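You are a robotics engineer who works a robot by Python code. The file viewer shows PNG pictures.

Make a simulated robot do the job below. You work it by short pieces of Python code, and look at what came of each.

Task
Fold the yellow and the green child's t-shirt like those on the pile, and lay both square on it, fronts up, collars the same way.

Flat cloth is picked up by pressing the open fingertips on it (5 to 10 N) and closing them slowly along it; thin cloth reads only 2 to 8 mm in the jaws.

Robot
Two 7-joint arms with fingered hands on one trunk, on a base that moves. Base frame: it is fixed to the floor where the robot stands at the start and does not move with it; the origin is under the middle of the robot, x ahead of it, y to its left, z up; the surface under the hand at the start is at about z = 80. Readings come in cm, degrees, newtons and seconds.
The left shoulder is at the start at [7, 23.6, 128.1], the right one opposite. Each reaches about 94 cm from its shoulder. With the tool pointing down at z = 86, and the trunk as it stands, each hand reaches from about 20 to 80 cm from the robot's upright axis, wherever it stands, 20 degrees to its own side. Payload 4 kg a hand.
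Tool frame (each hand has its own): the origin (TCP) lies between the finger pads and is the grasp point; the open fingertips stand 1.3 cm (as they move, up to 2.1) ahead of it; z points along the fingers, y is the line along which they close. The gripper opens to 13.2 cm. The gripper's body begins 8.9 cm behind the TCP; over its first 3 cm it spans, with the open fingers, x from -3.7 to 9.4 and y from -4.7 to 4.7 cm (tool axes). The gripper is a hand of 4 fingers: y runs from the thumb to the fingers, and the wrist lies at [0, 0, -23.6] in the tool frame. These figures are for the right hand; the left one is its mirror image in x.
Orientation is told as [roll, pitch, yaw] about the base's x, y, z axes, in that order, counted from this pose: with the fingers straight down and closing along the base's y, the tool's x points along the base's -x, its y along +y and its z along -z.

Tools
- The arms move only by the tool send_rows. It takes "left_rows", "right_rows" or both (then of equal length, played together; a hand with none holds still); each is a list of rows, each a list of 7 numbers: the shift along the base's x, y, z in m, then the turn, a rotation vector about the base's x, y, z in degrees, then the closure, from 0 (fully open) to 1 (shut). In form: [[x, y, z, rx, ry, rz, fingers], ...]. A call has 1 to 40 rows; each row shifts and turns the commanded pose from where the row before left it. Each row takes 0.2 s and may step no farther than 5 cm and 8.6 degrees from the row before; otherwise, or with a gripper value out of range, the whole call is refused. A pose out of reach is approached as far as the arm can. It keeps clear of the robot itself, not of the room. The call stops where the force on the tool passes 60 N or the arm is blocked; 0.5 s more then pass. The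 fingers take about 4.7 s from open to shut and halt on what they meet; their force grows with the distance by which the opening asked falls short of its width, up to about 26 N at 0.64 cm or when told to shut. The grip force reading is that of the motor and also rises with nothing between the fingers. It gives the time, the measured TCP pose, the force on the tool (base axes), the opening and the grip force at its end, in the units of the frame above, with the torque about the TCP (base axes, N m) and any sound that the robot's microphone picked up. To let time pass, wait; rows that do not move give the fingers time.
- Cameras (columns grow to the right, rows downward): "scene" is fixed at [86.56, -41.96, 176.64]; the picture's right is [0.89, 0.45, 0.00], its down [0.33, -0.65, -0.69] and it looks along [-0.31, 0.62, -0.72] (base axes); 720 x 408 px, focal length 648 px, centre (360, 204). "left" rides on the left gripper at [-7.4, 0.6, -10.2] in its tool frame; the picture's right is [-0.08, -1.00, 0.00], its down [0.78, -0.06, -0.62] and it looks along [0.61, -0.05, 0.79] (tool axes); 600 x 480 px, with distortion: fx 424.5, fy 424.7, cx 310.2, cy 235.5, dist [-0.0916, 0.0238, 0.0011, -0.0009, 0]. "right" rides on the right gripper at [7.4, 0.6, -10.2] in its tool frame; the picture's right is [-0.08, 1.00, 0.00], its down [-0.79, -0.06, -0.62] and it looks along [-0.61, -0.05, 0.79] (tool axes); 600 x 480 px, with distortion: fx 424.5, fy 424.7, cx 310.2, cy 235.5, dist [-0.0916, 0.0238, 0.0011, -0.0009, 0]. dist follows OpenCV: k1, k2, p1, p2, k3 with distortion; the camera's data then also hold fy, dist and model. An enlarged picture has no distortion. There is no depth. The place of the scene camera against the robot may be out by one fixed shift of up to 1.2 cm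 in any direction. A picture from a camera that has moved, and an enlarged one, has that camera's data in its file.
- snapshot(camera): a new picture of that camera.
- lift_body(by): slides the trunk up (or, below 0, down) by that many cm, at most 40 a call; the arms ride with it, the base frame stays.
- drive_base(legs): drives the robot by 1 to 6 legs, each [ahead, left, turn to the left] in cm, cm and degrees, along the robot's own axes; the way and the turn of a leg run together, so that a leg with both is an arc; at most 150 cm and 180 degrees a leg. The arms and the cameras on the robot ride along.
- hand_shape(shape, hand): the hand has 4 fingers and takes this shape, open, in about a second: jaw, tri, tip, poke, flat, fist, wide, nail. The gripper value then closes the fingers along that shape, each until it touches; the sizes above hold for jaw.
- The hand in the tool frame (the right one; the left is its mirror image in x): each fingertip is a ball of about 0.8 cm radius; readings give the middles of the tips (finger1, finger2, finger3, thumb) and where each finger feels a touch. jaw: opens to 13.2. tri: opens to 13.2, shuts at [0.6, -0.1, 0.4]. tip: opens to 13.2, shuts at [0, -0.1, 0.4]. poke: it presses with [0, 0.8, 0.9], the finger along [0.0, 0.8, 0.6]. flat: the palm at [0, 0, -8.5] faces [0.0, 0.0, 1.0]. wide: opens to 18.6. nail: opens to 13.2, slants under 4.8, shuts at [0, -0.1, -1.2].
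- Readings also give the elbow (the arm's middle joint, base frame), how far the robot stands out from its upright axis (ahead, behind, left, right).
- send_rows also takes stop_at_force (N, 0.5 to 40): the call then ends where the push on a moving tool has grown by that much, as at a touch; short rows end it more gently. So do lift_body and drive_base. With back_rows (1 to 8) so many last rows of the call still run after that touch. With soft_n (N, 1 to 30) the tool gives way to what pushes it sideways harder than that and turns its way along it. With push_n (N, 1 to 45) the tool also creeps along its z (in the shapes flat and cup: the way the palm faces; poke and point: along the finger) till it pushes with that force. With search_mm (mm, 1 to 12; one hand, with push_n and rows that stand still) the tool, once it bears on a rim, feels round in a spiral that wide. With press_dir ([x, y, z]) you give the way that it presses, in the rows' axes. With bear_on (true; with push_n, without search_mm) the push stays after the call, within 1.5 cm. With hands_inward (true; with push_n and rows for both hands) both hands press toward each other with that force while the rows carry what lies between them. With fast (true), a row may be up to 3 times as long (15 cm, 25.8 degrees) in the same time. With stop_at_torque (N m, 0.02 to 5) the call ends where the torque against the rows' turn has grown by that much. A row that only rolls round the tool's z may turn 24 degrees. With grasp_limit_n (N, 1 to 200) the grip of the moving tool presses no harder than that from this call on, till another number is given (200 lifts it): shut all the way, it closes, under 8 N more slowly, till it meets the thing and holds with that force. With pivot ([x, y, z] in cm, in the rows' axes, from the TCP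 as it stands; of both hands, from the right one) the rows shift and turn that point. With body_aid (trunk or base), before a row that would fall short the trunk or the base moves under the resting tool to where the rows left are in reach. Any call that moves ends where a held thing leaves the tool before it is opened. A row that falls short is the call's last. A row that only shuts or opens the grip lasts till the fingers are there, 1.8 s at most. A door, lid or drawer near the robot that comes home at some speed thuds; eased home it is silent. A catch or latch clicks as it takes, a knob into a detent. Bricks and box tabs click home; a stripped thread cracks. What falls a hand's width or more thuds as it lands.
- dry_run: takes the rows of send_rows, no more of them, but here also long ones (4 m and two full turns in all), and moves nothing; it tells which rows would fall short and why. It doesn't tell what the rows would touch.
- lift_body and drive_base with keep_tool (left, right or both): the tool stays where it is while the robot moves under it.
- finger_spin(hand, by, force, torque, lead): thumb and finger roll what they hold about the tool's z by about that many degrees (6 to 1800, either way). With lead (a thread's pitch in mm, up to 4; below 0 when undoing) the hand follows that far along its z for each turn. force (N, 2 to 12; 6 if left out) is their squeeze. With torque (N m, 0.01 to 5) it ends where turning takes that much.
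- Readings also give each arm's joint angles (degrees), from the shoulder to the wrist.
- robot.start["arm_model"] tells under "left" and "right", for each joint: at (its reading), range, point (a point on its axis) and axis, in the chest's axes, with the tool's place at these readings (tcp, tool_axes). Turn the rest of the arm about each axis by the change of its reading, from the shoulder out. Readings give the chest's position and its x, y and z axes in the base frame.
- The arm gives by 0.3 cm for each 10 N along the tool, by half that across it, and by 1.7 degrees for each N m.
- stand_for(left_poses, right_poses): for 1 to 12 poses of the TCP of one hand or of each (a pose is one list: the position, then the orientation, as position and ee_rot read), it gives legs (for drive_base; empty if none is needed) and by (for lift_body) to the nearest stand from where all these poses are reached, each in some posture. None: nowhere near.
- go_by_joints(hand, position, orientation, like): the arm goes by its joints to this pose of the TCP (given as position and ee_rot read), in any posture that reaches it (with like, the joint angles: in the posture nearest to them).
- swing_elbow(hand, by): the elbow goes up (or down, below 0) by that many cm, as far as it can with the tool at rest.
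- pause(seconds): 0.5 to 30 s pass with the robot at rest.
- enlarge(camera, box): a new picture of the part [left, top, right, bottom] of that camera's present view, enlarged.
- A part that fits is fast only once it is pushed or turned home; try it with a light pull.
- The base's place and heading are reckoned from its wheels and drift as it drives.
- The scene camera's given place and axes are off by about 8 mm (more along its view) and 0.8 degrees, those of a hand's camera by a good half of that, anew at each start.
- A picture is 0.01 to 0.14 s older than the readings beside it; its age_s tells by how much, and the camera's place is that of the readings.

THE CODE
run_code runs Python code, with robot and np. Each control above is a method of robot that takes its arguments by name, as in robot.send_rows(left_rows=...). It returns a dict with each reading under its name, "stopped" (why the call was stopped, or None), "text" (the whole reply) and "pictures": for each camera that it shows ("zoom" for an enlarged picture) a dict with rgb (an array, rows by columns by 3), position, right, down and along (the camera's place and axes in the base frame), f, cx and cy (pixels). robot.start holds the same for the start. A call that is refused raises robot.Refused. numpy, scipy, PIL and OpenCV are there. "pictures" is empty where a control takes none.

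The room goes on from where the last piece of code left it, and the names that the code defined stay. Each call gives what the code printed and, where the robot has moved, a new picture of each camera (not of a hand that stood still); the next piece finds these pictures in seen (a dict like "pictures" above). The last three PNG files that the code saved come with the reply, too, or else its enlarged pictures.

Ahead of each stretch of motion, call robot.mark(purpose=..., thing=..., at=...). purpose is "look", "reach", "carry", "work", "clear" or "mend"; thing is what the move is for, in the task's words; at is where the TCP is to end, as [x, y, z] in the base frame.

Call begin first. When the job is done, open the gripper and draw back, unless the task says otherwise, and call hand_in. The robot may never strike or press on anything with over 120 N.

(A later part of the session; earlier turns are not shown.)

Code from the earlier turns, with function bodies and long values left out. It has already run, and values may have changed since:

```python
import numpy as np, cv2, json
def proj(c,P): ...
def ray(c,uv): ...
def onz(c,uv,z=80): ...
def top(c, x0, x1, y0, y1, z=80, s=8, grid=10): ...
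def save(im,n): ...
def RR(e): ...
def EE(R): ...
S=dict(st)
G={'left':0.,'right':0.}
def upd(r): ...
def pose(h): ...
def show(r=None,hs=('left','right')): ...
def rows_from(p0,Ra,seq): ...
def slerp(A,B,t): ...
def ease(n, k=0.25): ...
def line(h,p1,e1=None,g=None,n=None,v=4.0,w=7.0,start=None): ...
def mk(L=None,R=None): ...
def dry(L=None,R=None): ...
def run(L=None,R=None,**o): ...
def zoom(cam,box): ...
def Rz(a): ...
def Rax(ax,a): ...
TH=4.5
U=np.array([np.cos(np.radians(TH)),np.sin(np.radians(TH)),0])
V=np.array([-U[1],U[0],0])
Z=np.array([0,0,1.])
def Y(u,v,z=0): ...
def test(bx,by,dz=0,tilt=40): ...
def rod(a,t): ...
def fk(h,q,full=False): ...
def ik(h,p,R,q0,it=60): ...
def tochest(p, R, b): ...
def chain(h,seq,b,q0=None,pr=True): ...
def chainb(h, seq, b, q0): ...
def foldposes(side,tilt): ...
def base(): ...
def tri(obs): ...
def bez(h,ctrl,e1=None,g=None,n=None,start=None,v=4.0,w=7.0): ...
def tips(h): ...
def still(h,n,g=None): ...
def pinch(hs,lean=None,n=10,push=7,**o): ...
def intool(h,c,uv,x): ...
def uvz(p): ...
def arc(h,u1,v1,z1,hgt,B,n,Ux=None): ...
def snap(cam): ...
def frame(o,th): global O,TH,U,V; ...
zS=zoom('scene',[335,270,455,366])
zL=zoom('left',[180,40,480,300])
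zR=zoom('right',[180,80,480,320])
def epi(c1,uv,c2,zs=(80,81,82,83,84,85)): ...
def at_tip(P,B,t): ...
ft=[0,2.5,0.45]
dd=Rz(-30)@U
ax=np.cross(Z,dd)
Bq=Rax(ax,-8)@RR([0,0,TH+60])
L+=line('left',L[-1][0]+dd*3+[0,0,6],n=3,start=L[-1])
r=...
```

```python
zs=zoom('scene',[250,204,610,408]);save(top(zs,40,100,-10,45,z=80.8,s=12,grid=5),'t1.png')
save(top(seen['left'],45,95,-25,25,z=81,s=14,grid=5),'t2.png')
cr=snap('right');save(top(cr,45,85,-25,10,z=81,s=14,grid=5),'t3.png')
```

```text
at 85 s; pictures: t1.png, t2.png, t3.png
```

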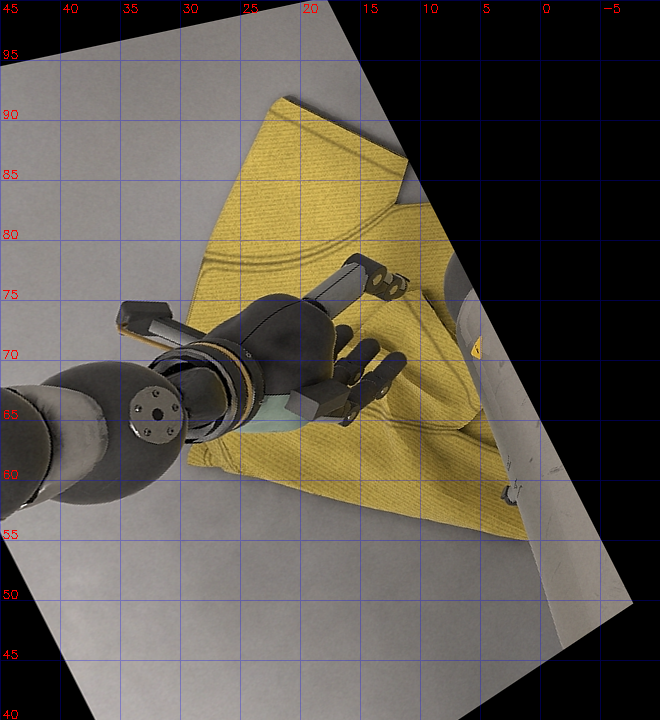

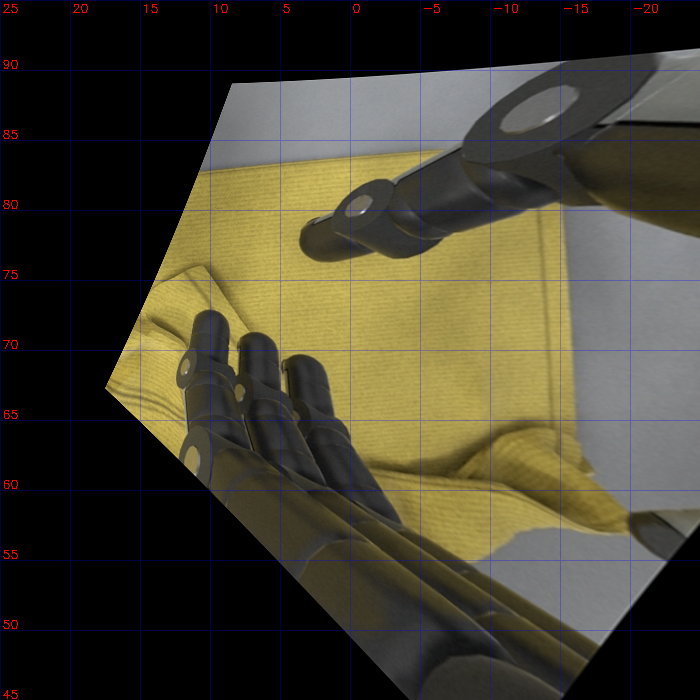

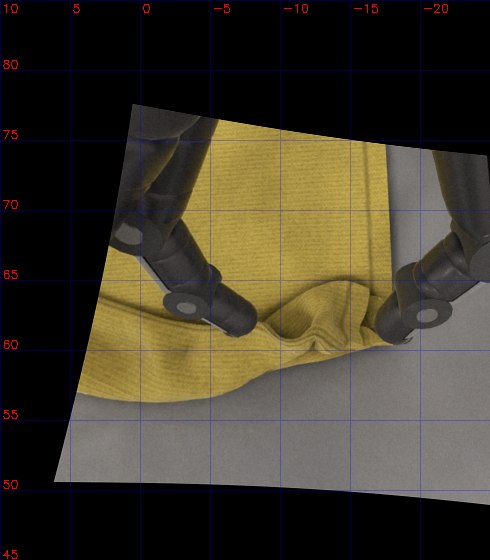

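```python
zS=zoom('scene',[360,310,500,408]);save(zS['rgb'],'z1.png')
zL=zoom('left',[0,0,330,264]);save(zL['rgb'],'z2.png')
zL2=zoom('left',[130,330,320,480]);save(zL2['rgb'],'z3.png')
```

```text
at 85 s; pictures: z1.png, z2.png, z3.png
```

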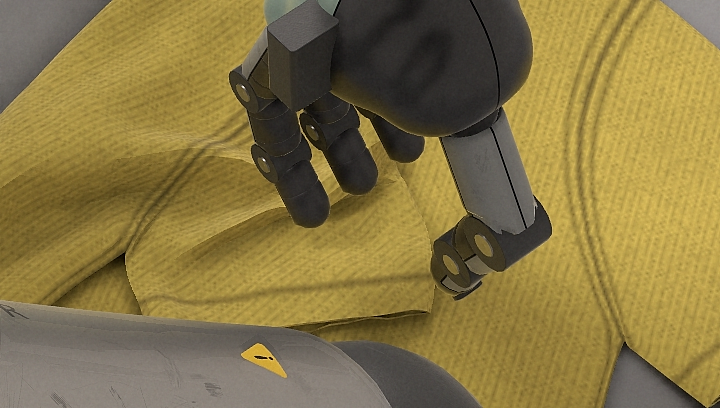

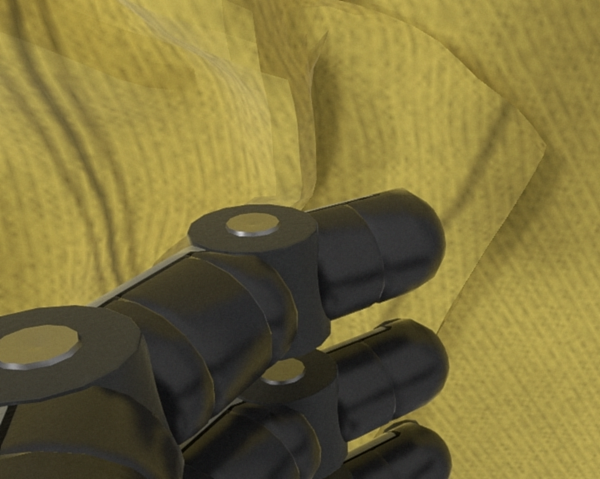

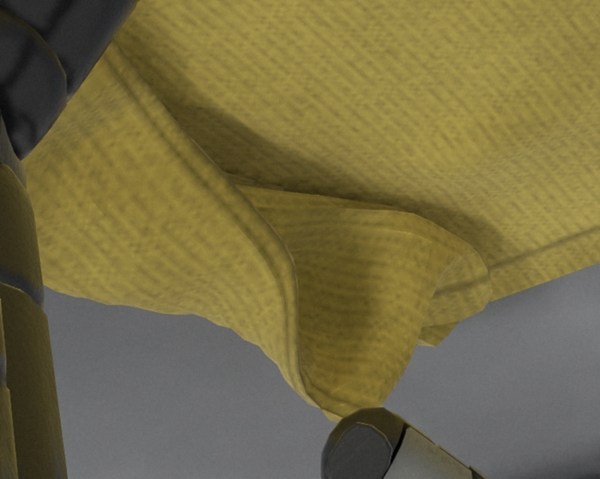

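```python
zR=zoom('right',[180,80,480,320])
def epi(c1,uv,c2,zs=(80,81,82,83,84,85)):
    for z in zs:
        P=onz(c1,uv,z)[0];print('  ',z,P[:2],np.round(proj(c2,P)[0]))
print('hem peak');epi(zR,[225,172],zL2)
print('edge mid');epi(zR,[350,195],zL2)
print('corner');epi(zR,[145,197],zL2)
print('sleeve corner',tri([(zS,[437,316]),(zL,[546,149])]))
print('ridge');epi(zL,[313,190],zS);epi(zL,[310,70],zS)
```

```text
hem peak
   80 [ 59.28 -13.57] [304. 277.]
   81 [ 59.58 -13.62] [314. 309.]
   82 [ 59.87 -13.68] [324. 344.]
   83 [ 60.17 -13.73] [335. 380.]
   84 [ 60.47 -13.79] [347. 418.]
   85 [ 60.76 -13.84] [359. 457.]
edge mid
   80 [ 60.24 -10.18] [273. 210.]
   81 [ 60.5  -10.39] [284. 247.]
   82 [ 60.75 -10.59] [296. 285.]
   83 [ 61.  -10.8] [309. 325.]
   84 [ 61.26 -11.01] [322. 367.]
   85 [ 61.51 -11.22] [336. 411.]
corner
   80 [ 59.78 -15.82] [358. 304.]
   81 [ 60.06 -15.77] [366. 335.]
   82 [ 60.33 -15.73] [375. 368.]
   83 [ 60.6  -15.68] [385. 402.]
   84 [ 60.88 -15.63] [394. 438.]
   85 [ 61.15 -15.59] [405. 476.]
sleeve corner (array([76.12, 10.24, 80.15]), [array([-2.1, -0.6]), array([ 2.9, -1.8])])
ridge
   80 [70.26 11.65] [311. 228.]
   81 [70.57 11.91] [322. 213.]
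   82 [70.89 12.17] [334. 198.]
   83 [71.21 12.43] [346. 183.]
   84 [71.53 12.69] [358. 168.]
   85 [71.85 12.95] [370. 152.]
   80 [71.74 14.02] [368. 196.]
   81 [71.98 14.15] [377. 183.]
   82 [72.22 14.28] [386. 170.]
   83 [72.46 14.42] [395. 156.]
   84 [72.7  14.55] [404. 142.]
   85 [72.94 14.68] [413. 128.]
at 85 s; pictures: 094_zoom.png
```

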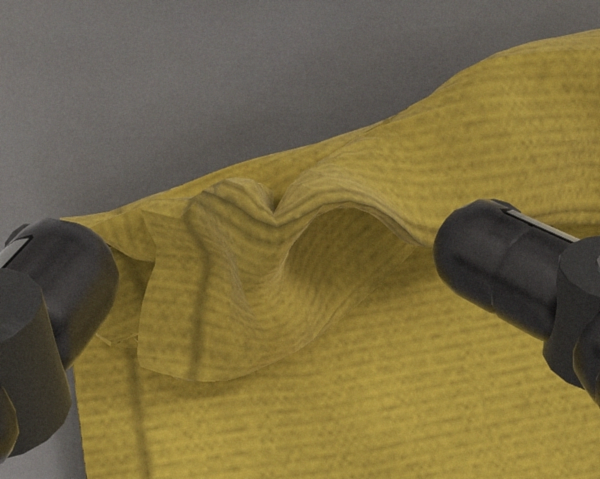

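```python
robot.mark(purpose='mend',thing='yellow t-shirt, take the near sleeve and hem edge to lay the flap again',at=[71.2,12.9,82.2])
r=upd(robot.hand_shape(shape='jaw',hand='right'));G['right']=0
L=bez('left',[[71.5,12.6,88],[71.3,12.8,86],[71.2,12.9,82.2]],[1.5,0,60],g=0.76,n=20)
R=bez('right',[[61,-13.4,91],[60.6,-13.3,88],[60.6,-13.3,83.7]],[1.5,0,94],g=0.70,n=20)
r=dry(L,R)
if 'every row' in r['text']:
    r=run(L,R);show(r)
```

```text
every row is in reach
left fingertips at the last pose, as now bent (base frame): [[70.2, 16.2, 81.8], [69.0, 14.2, 81.8], [67.9, 12.2, 81.8], [73.7, 11.5, 81.7]]
right fingertips at the last pose, as now bent (base frame): [[53.5, -16.1, 83.2], [53.3, -13.8, 83.3], [53.0, -11.6, 83.4], [67.9, -12.9, 83.0]]
left p [71.26, 12.94, 82.17] e [1.2, -0.2, 60.2] F [0.0, 0.0, 0.2] w 3.26 gf 0.1 q [83.1, 22.0, -121.0, 90.7, -57.5, -6.5, -51.3] elb [62.4, 34.12, 129.49]
right p [60.57, -13.37, 83.68] e [1.9, 0.4, 93.8] F [-0.2, 0.1, 0.2] w 4.11 gf 0.1 q [85.8, 26.1, -125.8, 112.5, -56.5, -15.5, -11.1] elb [61.77, -36.5, 131.0]
t 90.7 base [22.68, -0.34, 0.2] chest [23.16, -0.07, 135.13]
at 91 s; pictures: scene, right, left
```

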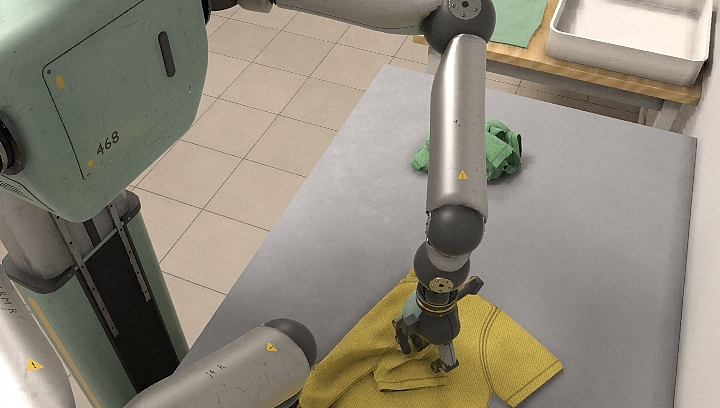

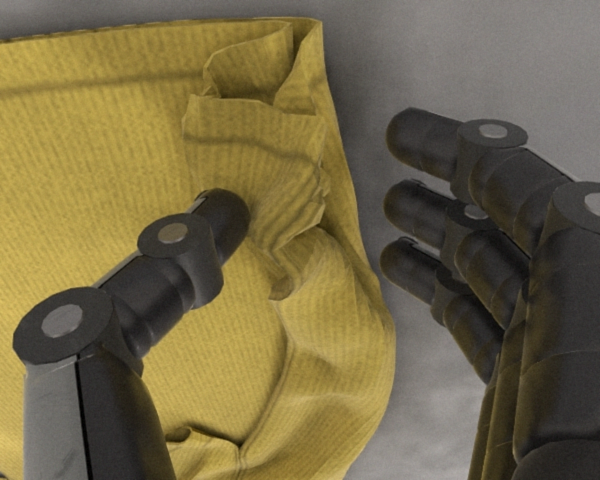

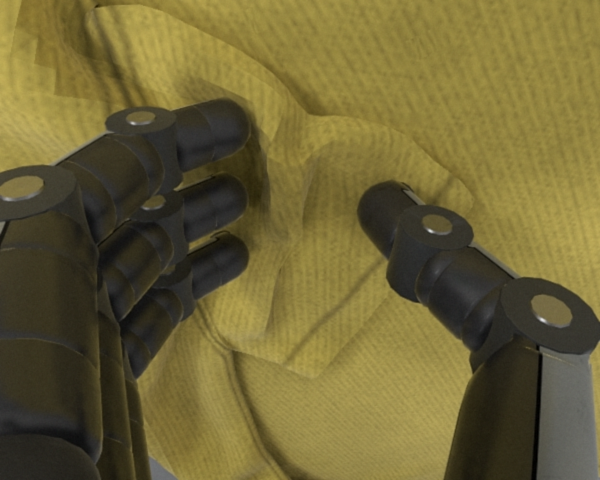

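```python
print(tri([(seen['right'],[322,185]),(zR,[222,182])]))
L=line('left',pose('left')[0]+[0,0,-0.2],g=0.80,n=2);R=line('right',pose('right')[0]+[0,0,-0.7],g=0.76,n=2)
L+=line('left',L[-1][0],g=1,n=7,start=L[-1]);R+=line('right',R[-1][0],g=1,n=7,start=R[-1])
L+=[L[-1]]*2;R+=[R[-1]]*2
r=run(L,R,grasp_limit_n=11);show(r)
L=line('left',pose('left')[0]+[-1.2,0.8,3.2],n=4);R=line('right',pose('right')[0]+[-0.6,0,2.0],n=4)
r=run(L,R);show(r)
```

```text
(array([ 60.21, -13.79,  82.36]), [array([-0.4, -0.2]), array([ 0.2, -0.6])])
STOPPED stopped in row 3 (left hand): the held thing left the tool; the commanded pose is now the measured one
STOPPED stopped in row 3 (left hand): the held thing left the tool; the commanded pose is now the measured one
left p [71.25, 12.94, 82.01] e [1.2, -0.2, 60.2] F [-0.1, -0.2, 0.4] w 2.48 gf 0.1 q [82.9, 21.9, -121.0, 90.5, -57.4, -6.5, -51.4] elb [62.29, 33.99, 129.39]
right p [60.63, -13.31, 83.05] e [1.9, 0.4, 93.8] F [-0.1, 0.1, 0.2] w 3.2 gf 1.0 q [85.1, 25.8, -126.0, 111.6, -56.0, -15.8, -11.6] elb [61.8, -36.29, 130.49]
t 91.9 base [22.68, -0.34, 0.2] chest [23.16, -0.07, 135.13]
left p [70.04, 13.76, 85.26] e [1.1, -0.2, 60.3] F [-0.1, -0.2, 0.0] w 0.0 gf 9.0 q [86.2, 25.4, -119.7, 97.7, -60.2, -7.0, -48.6] elb [61.92, 36.02, 131.51]
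right p [60.11, -13.32, 85.04] e [1.9, 0.4, 93.7] F [0.1, 0.1, 0.2] w 0.54 gf 0.0 q [87.1, 26.8, -125.0, 115.0, -58.1, -15.3, -9.3] elb [61.79, -36.8, 131.68]
t 93.3 base [22.68, -0.34, 0.2] chest [23.14, -0.06, 135.13]
at 93 s; pictures: scene, right, left
```

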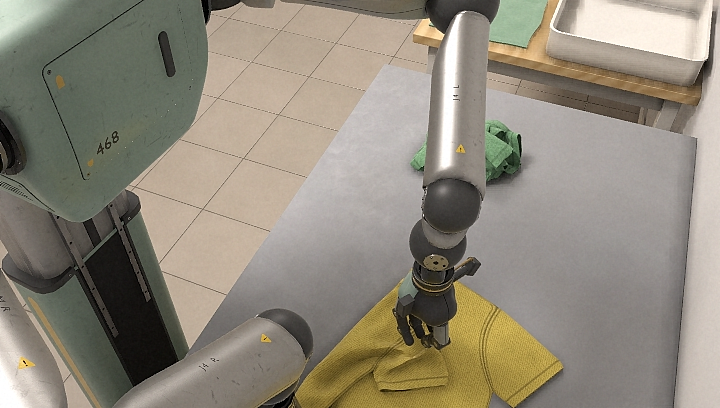

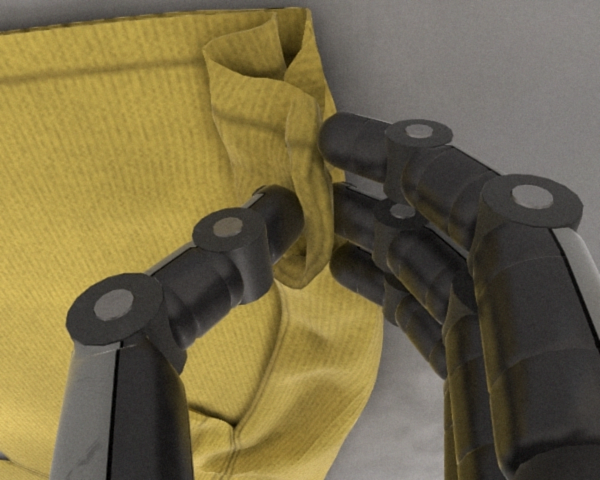

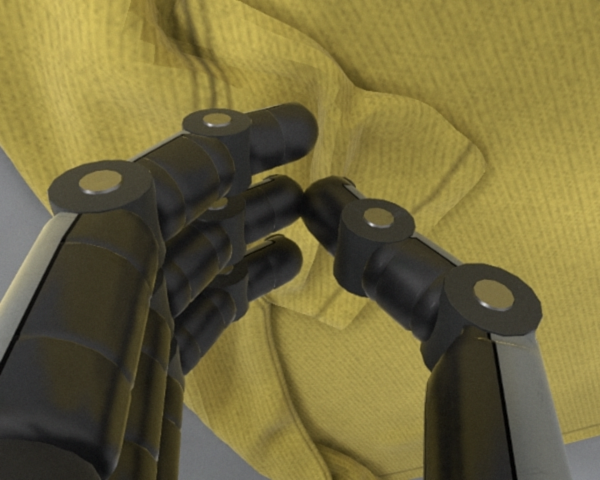

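```python
import re
class Stop(Exception): pass
def run(L=None,R=None,resume=False,**o):
    L=list(L) if L else None;R=list(R) if R else None
    n=max(len(L or []),len(R or []))
    if L: L+=[L[-1]]*(n-len(L))
    if R: R+=[R[-1]]*(n-len(R))
    i=0;r=None;prev=None
    while i<n:
        kw={}
        for h,s in(('left',L),('right',R)):
            if s: kw[h+'_rows']=rows_from(*(pose(h) if prev is None else s[i-1][:2]),s[i:i+40])
        r=upd(robot.send_rows(**kw,**o));m=min(40,n-i);prev=1
        if r.get('stopped'):
            print('STOPPED',r['stopped']);k=re.search(r'row (\d+)',r['stopped']);m=int(k.group(1)) if k else m;prev=None
            for kk,v in kw.items(): G[kk[:-5]]=v[m-1][6]
            if not(resume and 'left the tool' in r['stopped']): show(r);raise Stop(r['stopped'])
        else:
            for kk,v in kw.items(): G[kk[:-5]]=v[m-1][6]
        i+=m
    return r
L=line('left',[70.6,13.3,85],g=0.77,n=5)
L+=line('left',[71.2,12.9,81.85],g=0.76,n=4,start=L[-1])
L+=line('left',L[-1][0],g=1,n=8,start=L[-1]);L+=[L[-1]]*3
p,A=pose('right');R=[(p,A,1.0)]
r=run(L,R,resume=True,grasp_limit_n=11);show(r);print(S['left_fingertips'])
```

```text
left p [71.19, 12.84, 81.84] e [1.2, -0.2, 60.2] F [-0.4, 0.2, 0.2] w 0.68 gf 11.0 q [82.4, 21.9, -120.5, 90.3, -57.7, -6.9, -51.6] elb [62.3, 34.0, 129.12]
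right p [60.07, -13.3, 85.05] e [1.9, 0.4, 93.7] F [0.1, 0.1, 0.0] w 0.0 gf 11.5 q [87.1, 26.7, -125.0, 115.1, -58.1, -15.3, -9.2] elb [61.79, -36.8, 131.68]
t 99.3 base [22.68, -0.34, 0.2] chest [23.15, -0.07, 135.13]
[[-2.27, 0.7, 0.26], [-0.03, 1.06, 0.54], [2.29, 0.7, 0.34], [0.0, -0.54, 0.09]]
at 99 s; pictures: scene, right, left
```

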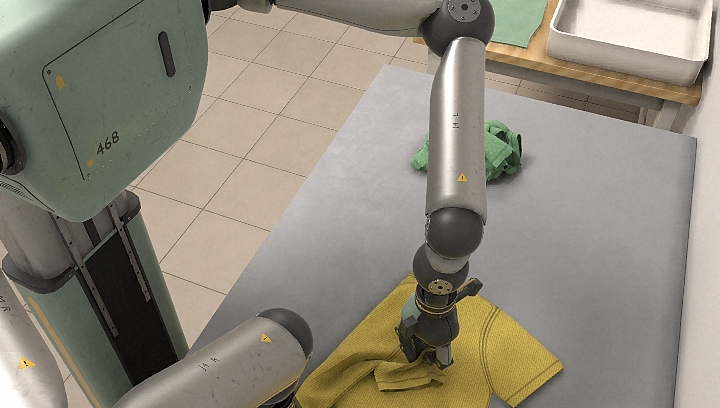

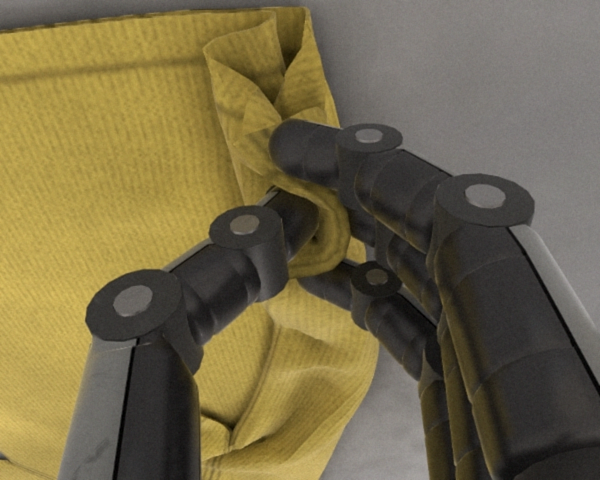

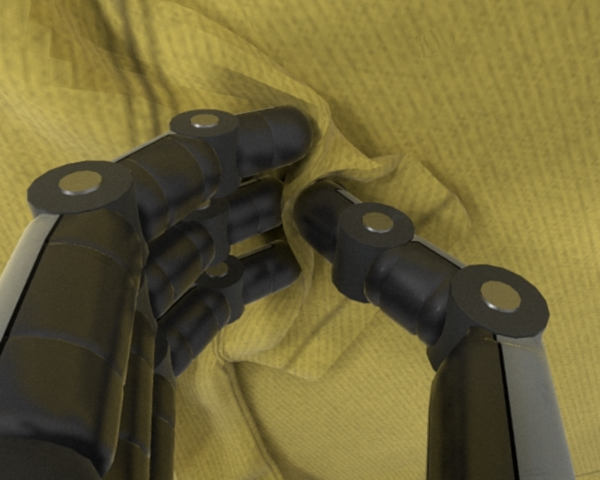

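```python
print(uvz(pose('left')[0]),uvz(pose('right')[0]))
n=14
L=bez('left',[Y(5,32.5,10),Y(-5,37,13.5),Y(-13,39,11.8)],[0,0,92],n=n)
R=bez('right',[Y(-7,5,7.5),Y(-9,4.6,7.6),Y(-11.8,4.4,7.0)],[0,0,94],n=n)
r=dry(L,R)
if 'every row' in r['text']:
    robot.mark(purpose='mend',thing='yellow t-shirt, raise the near flap over its fold line',at=list(L[-1][0]))
    r=run(L,R);show(r)
    zs=zoom('scene',[250,204,610,408]);save(top(zs,40,100,-10,45,z=80.5,s=12,grid=5),'t1.png')
    z=zoom('scene',[290,220,490,333]);save(z['rgb'],'z1.png')
```

```text
[ 7.15 30.72  1.84] [-5.77  5.42  5.05]
every row is in reach
left fingertips at the last pose, as now bent (base frame): [[49.8, 22.0, 91.5], [49.5, 19.7, 91.3], [49.9, 17.4, 91.5], [51.2, 19.7, 91.7]]
right fingertips at the last pose, as now bent (base frame): [[54.6, -17.0, 86.8], [53.2, -14.8, 86.2], [54.0, -12.5, 86.7], [54.9, -14.7, 86.6]]
left p [50.46, 19.78, 91.84] e [0.1, 0.0, 91.9] F [0.3, -0.7, -0.2] w 0.0 gf 11.2 q [88.0, 44.0, -120.5, 141.6, -70.1, -25.5, 5.3] elb [56.31, 45.78, 132.59]
right p [54.08, -14.7, 87.06] e [0.0, 0.0, 94.3] F [0.2, 0.8, 0.1] w 0.0 gf 10.3 q [87.8, 29.8, -126.7, 128.5, -59.9, -24.1, -1.4] elb [61.01, -38.58, 132.1]
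t 102.6 base [22.68, -0.34, 0.2] chest [23.06, -0.01, 135.12]
at 103 s; pictures: scene, right, left, t1.png, z1.png
```

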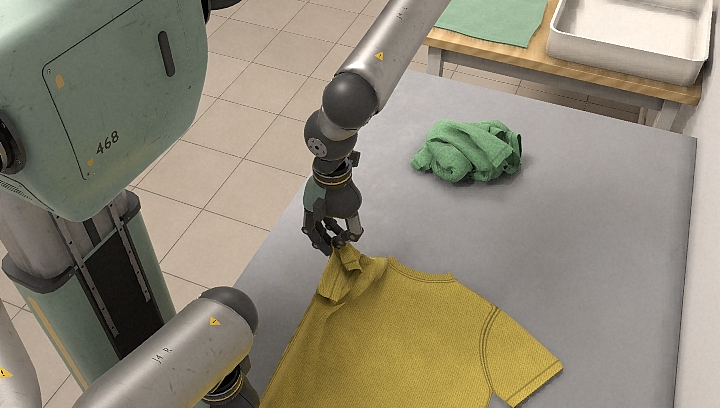

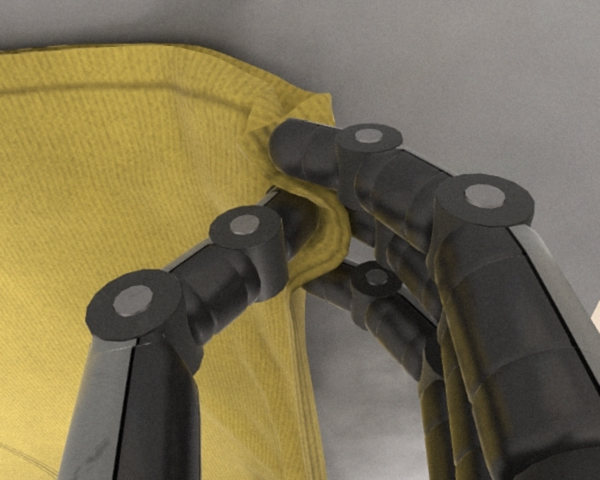

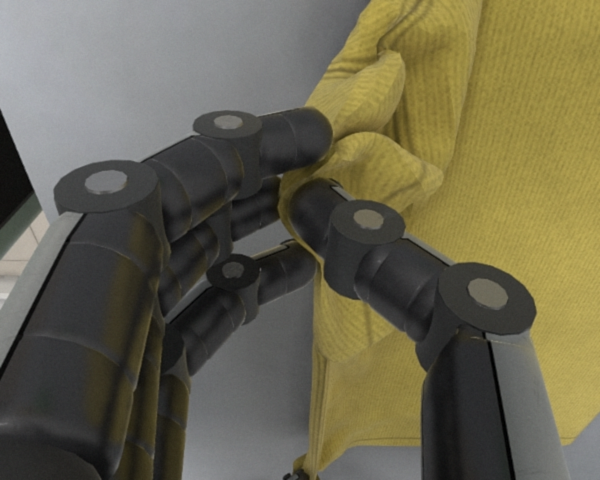

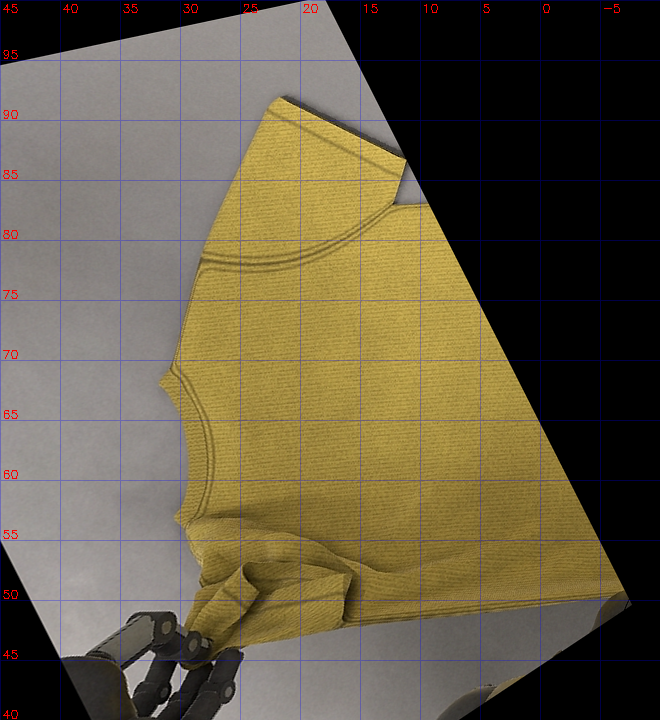

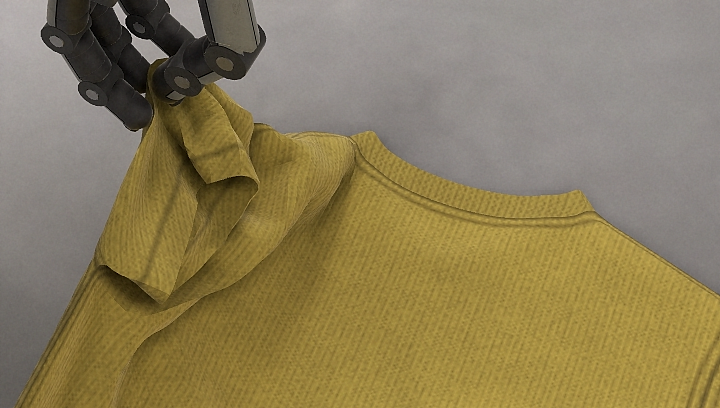

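```python
print([uvz(p) for p in onz(seen['right'],[[175,44],[0,52]],80.4)])
n=16
L=bez('left',[Y(-13,39,8.0),Y(-3,38.5,10.5),Y(0.3,38,3.6)],Rax(V,-22)@RR([0,0,94]),n=n)
R=bez('right',[Y(-12,4.3,5.0),Y(-6,4.2,6.0),Y(-3.6,4.0,2.9)],Rax(V,35)@RR([0,0,94]),n=n)
r=dry(L,R)
if 'every row' in r['text']:
    robot.mark(purpose='work',thing='yellow t-shirt, fold near side over',at=list(L[-1][0]))
    r=run(L,R);show(r)
    zs=zoom('scene',[250,204,610,408]);save(top(zs,40,100,-10,45,z=81,s=12,grid=5),'t1.png')
    z=zoom('scene',[290,240,490,353]);save(z['rgb'],'z1.png')
    save(top(r['pictures']['right'],45,85,-25,10,z=81,s=14,grid=5),'t2.png')
```

```text
[array([-6.91,  0.64,  0.4 ]), array([0.11, 0.19, 0.4 ])]
every row is in reach
left fingertips at the last pose, as now bent (base frame): [[63.7, 21.9, 83.2], [63.1, 19.5, 82.5], [64.0, 17.3, 83.2], [64.5, 19.6, 83.6]]
right fingertips at the last pose, as now bent (base frame): [[62.7, -16.9, 82.5], [61.1, -14.7, 82.7], [62.1, -12.3, 82.6], [62.8, -14.6, 82.1]]
left p [63.95, 19.55, 83.56] e [-22.0, 0.0, 94.0] F [0.0, -0.1, 0.7] w 0.0 gf 11.4 q [76.9, 41.8, -123.2, 121.6, -49.9, -50.8, -17.0] elb [56.11, 44.79, 127.21]
right p [62.38, -14.57, 82.9] e [34.7, 0.2, 93.8] F [-0.7, 0.9, -0.3] w 0.0 gf 10.7 q [81.4, 12.4, -128.4, 72.9, -68.4, 32.2, -35.2] elb [63.49, -28.6, 128.09]
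t 107.3 base [22.68, -0.34, 0.2] chest [23.14, 0.03, 135.15]
Traceback (most recent call last):
  File "code46", line 12, in <module>
    save(top(r['pictures']['right'],45,85,-25,10,z=81,s=14,grid=5),'t2.png')
             ~~~~~~~~~~~~~^^^^^^^^^
KeyError: 'right'
at 107 s; pictures: scene, right, left, t1.png, z1.png
```

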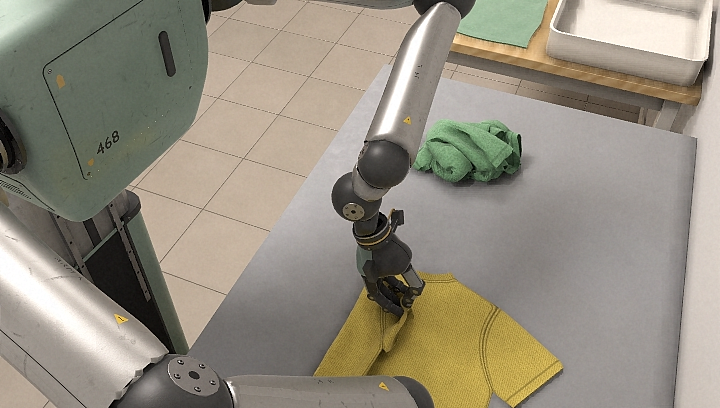

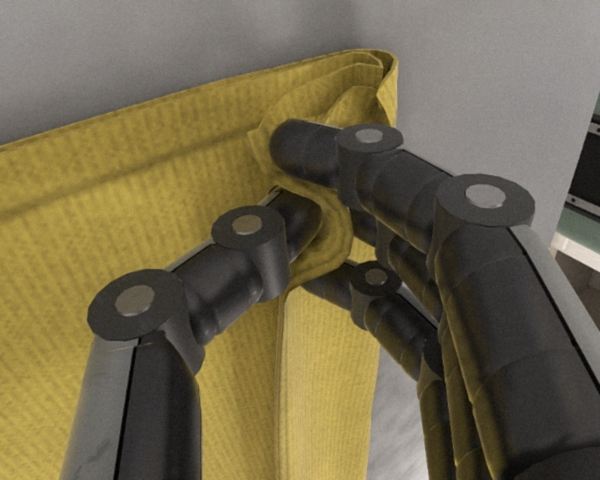

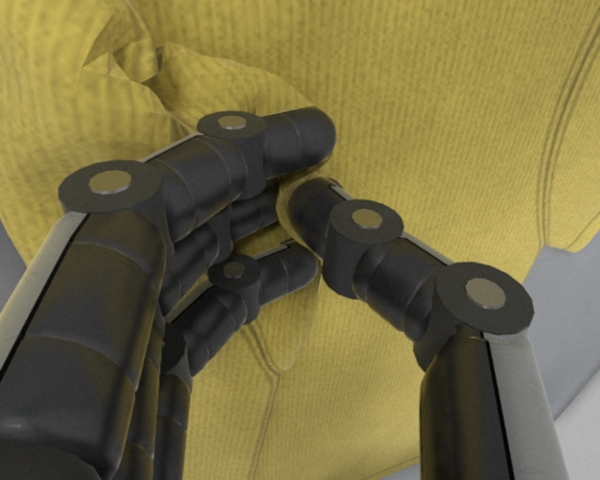

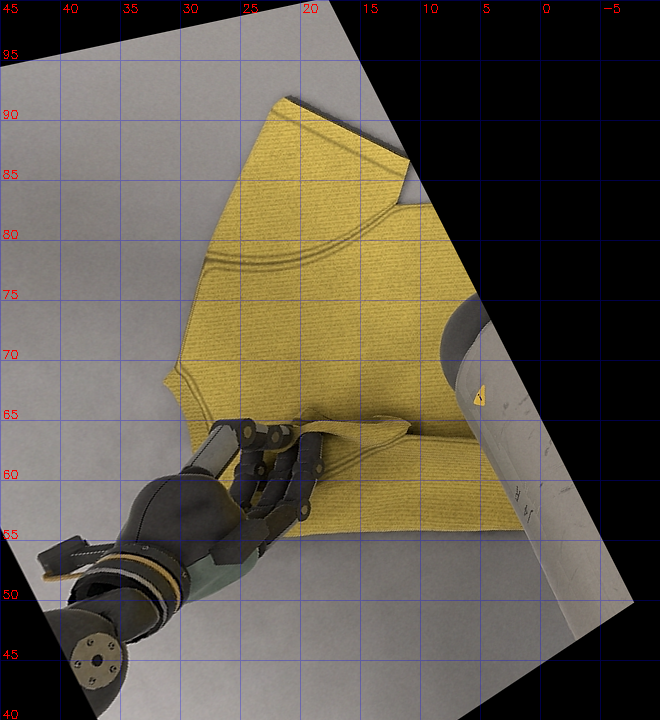

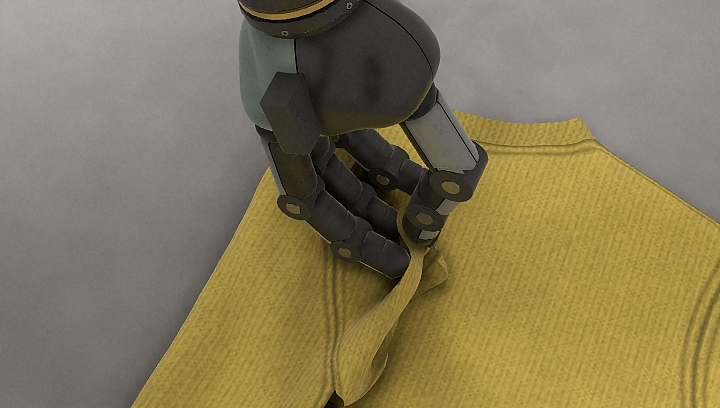

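```python
c=seen['right']
for z in(80.6,81.2):print([np.round(uvz(p)[:2],1) for p in onz(c,[[398,70],[377,350],[366,478],[280,400],[0,146]],z)])
c=seen['left']
print([np.round(uvz(p)[:2],1) for p in onz(c,[[0,210],[25,280],[165,45],[275,375],[548,247],[575,252]],81)])
zL=zoom('left',[40,0,400,288]);save(zL['rgb'],'z2.png')
```

```text
[array([-9.2,  1.4]), array([-8.4, 16.8]), array([-7.7, 33.5]), array([-2.1, 15.5]), array([3., 0.])]
[array([-8.6,  1.1]), array([-7.9, 15.7]), array([-7.2, 31.5]), array([-1.9, 14.5]), array([ 2.9, -0.1])]
[array([-8. , 38.3]), array([-8.2, 35.6]), array([-3. , 42.4]), array([ 0.4, 26.4]), array([17.3, 30.9]), array([20.5, 29.7])]
at 107 s; pictures: z2.png
```

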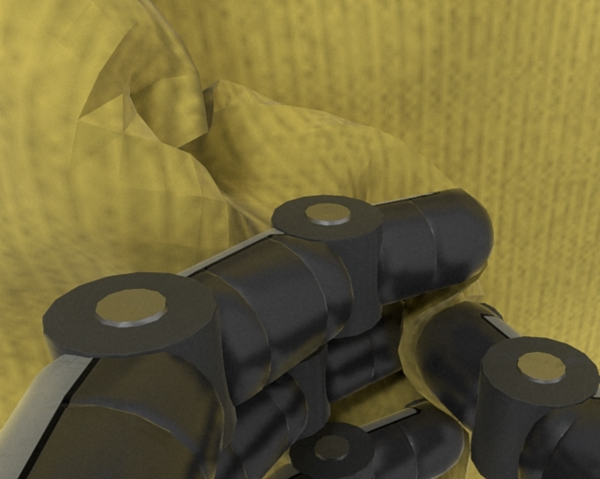

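```python
n=9
L=bez('left',[Y(-0.5,38,7.2),Y(-3.0,38,7.0),Y(-3.2,38,3.4)],Rax(V,-25)@RR([0,0,94]),n=n)
R=bez('right',[Y(-5,4.0,4.6),Y(-6.5,4.0,4.2),Y(-5.6,4.0,2.9)],Rax(V,35)@RR([0,0,94]),n=n)
r=dry(L,R)
if 'every row' in r['text']:
    r=run(L,R);show(r)
    zs=zoom('scene',[250,204,610,408]);save(top(zs,40,100,-10,45,z=81,s=12,grid=5),'t1.png')
    z=zoom('scene',[290,240,490,353]);save(z['rgb'],'z1.png')
```

```text
every row is in reach
left fingertips at the last pose, as now bent (base frame): [[60.2, 21.7, 83.1], [59.6, 19.4, 82.3], [60.5, 17.1, 83.1], [60.8, 19.4, 83.4]]
right fingertips at the last pose, as now bent (base frame): [[60.7, -17.0, 82.5], [59.0, -14.9, 82.8], [60.0, -12.5, 82.6], [60.7, -14.7, 82.1]]
left p [60.33, 19.43, 83.42] e [-25.0, 0.3, 94.2] F [-0.4, 0.1, 0.5] w 0.0 gf 10.7 q [74.4, 41.8, -126.5, 126.4, -47.5, -60.6, -14.9] elb [55.6, 44.82, 125.91]
right p [60.31, -14.72, 82.85] e [35.5, 0.0, 93.8] F [-1.2, 1.0, -0.1] w 0.0 gf 10.8 q [80.9, 14.7, -127.2, 77.4, -68.0, 30.0, -33.1] elb [63.19, -29.91, 127.91]
t 109.6 base [22.68, -0.34, 0.2] chest [23.12, 0.04, 135.14]
at 110 s; pictures: scene, right, left, t1.png, z1.png
```

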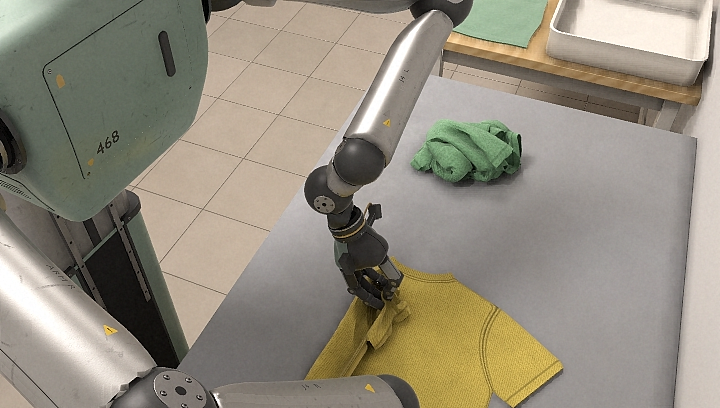

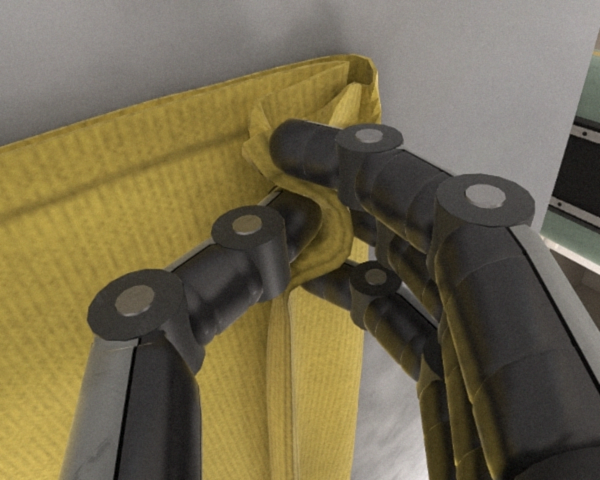

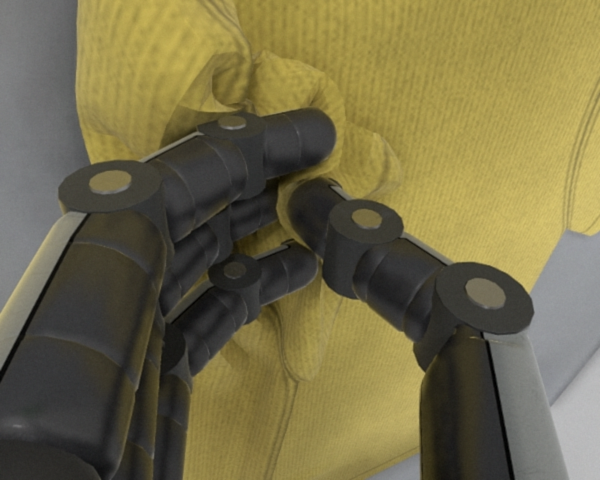

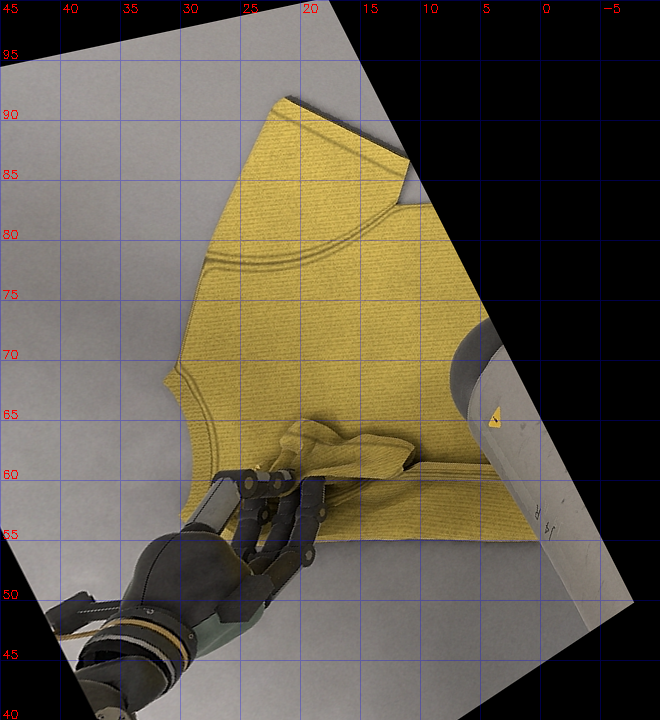

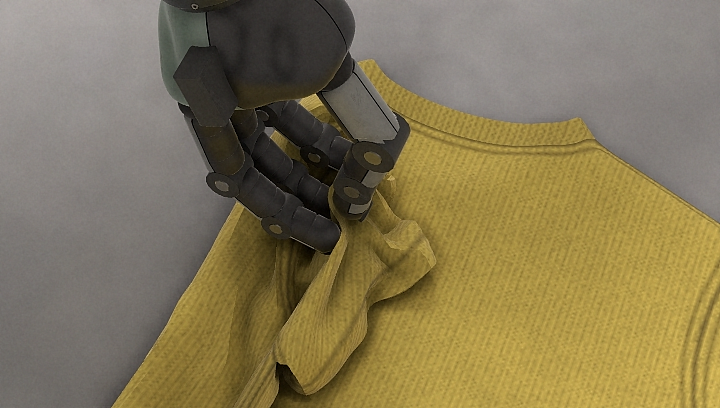

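```python
robot.mark(purpose='clear',thing='yellow t-shirt, let go of the near side',at=[78,20,95])
L=line('left',pose('left')[0]+[0.3,0,0.7],g=0.76,n=7);R=line('right',pose('right')[0]+[0.4,0,0.7],g=0.76,n=7)
L+=bez('left',[L[-1][0]+[0,0,9],[72,22,94],[84,22,91]],[0,0,68],g=0.76,n=12,start=L[-1])
R+=bez('right',[R[-1][0]+[2,0,7],[72,-13,92],[80,-13,89]],[0,0,94],g=0.76,n=12,start=R[-1])
r=dry(L,R)
if 'every row' in r['text']:
    r=run(L,R,resume=True);show(r)
    zs=zoom('scene',[250,204,610,408]);save(top(zs,40,100,-10,45,z=81,s=12,grid=5),'t1.png')
    z=zoom('scene',[290,240,490,353]);save(z['rgb'],'z1.png')
```

```text
every row is in reach
left fingertips at the last pose, as now bent (base frame): [[84.8, 24.2, 90.7], [82.9, 22.4, 90.3], [83.1, 19.9, 90.7], [84.4, 21.8, 90.8]]
right fingertips at the last pose, as now bent (base frame): [[80.6, -15.3, 88.9], [79.0, -13.1, 88.2], [79.9, -10.8, 88.7], [80.8, -13.0, 88.6]]
left p [84.12, 21.97, 91.02] e [0.1, -0.1, 68.0] F [-0.1, -0.2, -0.2] w 3.2 gf 0.0 q [91.1, 25.9, -118.0, 72.0, -63.9, 8.9, -64.2] elb [61.99, 36.32, 134.3]
right p [79.97, -13.07, 89.03] e [-0.1, 0.3, 94.1] F [-0.2, 0.1, 0.4] w 3.2 gf 0.1 q [93.0, 17.7, -124.1, 80.7, -57.7, 7.4, -29.6] elb [63.61, -31.6, 135.18]
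t 114.9 base [22.68, -0.34, 0.2] chest [23.23, 0.01, 135.14]
at 115 s; pictures: scene, right, left, t1.png, z1.png
```

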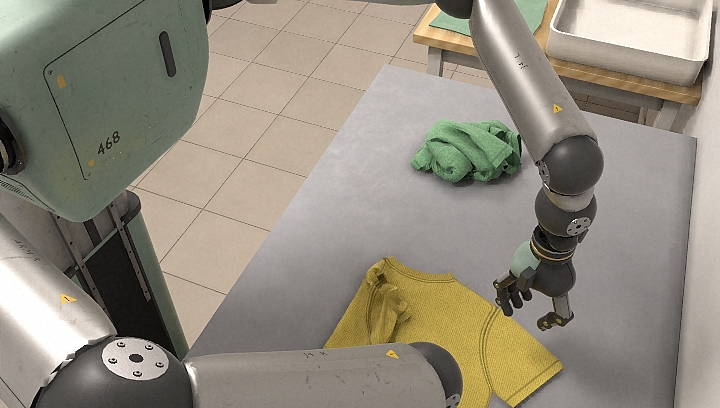

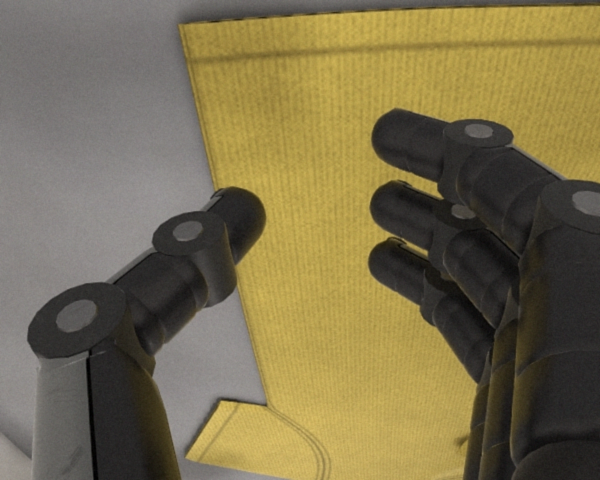

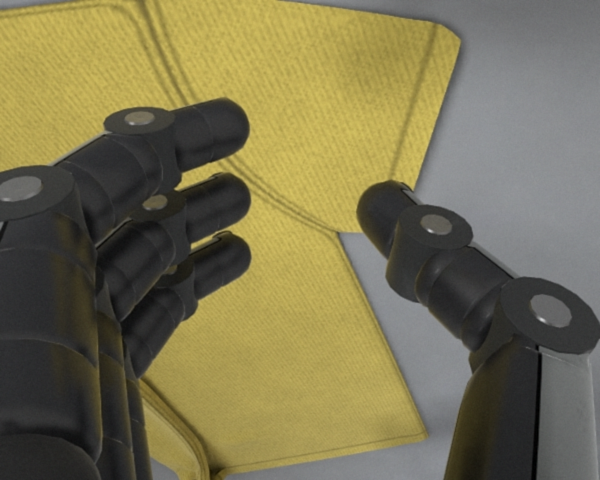

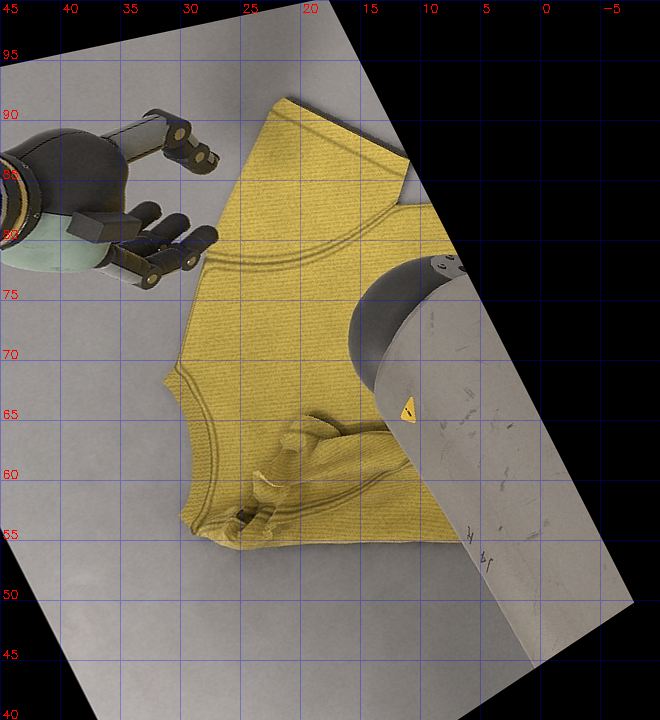

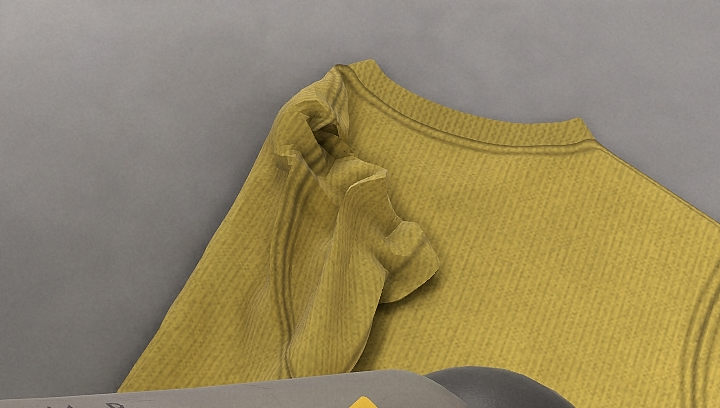

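```python
robot.mark(purpose='mend',thing='yellow t-shirt, draw the bunched near sleeve flat',at=[64.5,19.5,82.3])
L=line('left',[65.0,19.5,88],[0,0,85],g=0.74,n=7)
r=run(L)
zS=zoom('scene',[345,245,465,341]);save(zS['rgb'],'z1.png')
zL=zoom('left',[100,0,460,288]);save(zL['rgb'],'z2.png')
```

```text
at 117 s; pictures: scene, left, z1.png, z2.png
```

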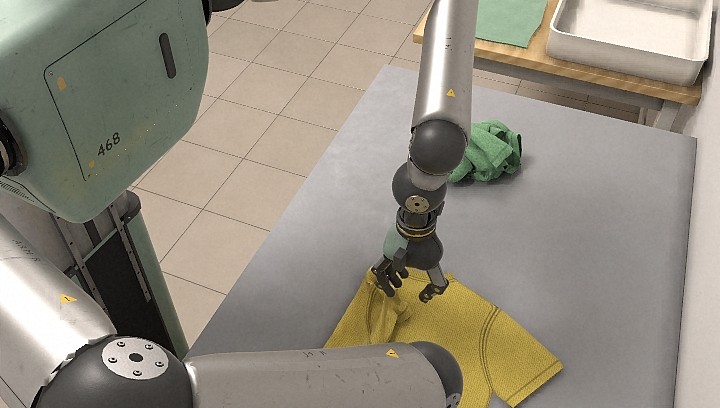

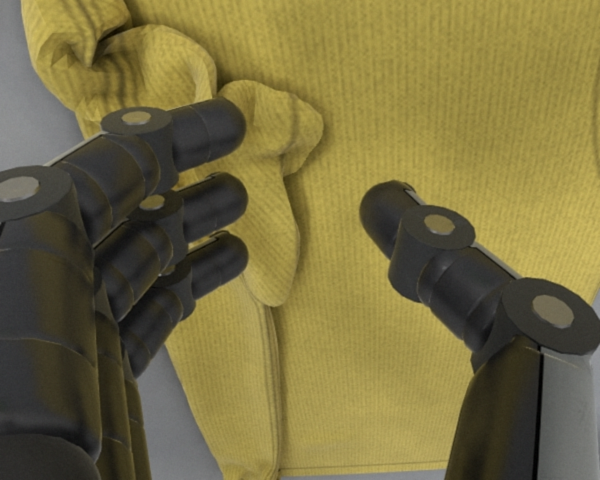

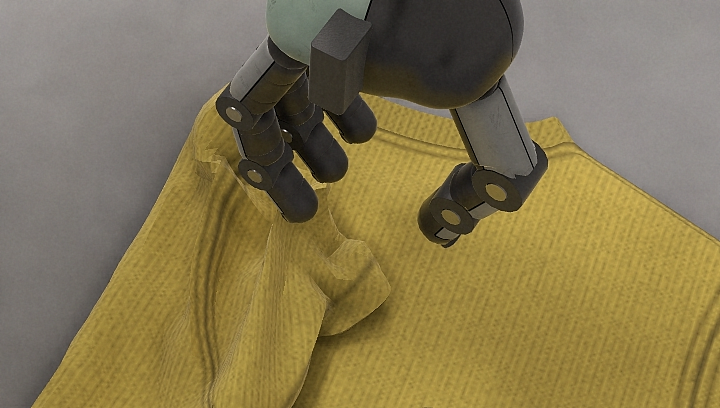

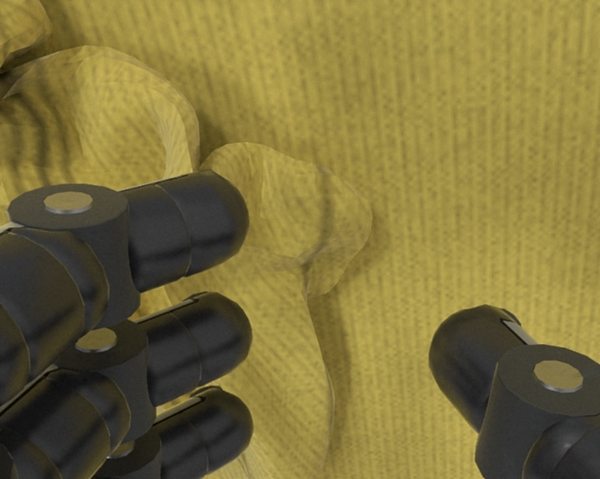

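```python
for a,b in [([391,291],[373,215]),([322,335],[312,297]),([330,300],[303,268]),([348,240],[240,145]),([328,186],[197,135])]:
    P,e=tri([(zS,np.array(a)+[6,5]),(zL,b)]);print(P,e)
```

```text
[65.65 19.69 81.09] [array([-4.5, -1. ]), array([ 6.9, -1.8])]
[63.87 16.87 80.47] [array([-4. , -1.4]), array([ 5.6, -1.2])]
[63.66 18.16 81.12] [array([-2.9, -1. ]), array([ 4.3, -0.9])]
[62.62 21.48 80.76] [array([-11. ,  -4.8]), array([19.7, -3.2])]
[61.62 22.28 82.73] [array([-2.6, -1.2]), array([ 5.4, -0.7])]
at 117 s; pictures: none, as the robot has not moved
```

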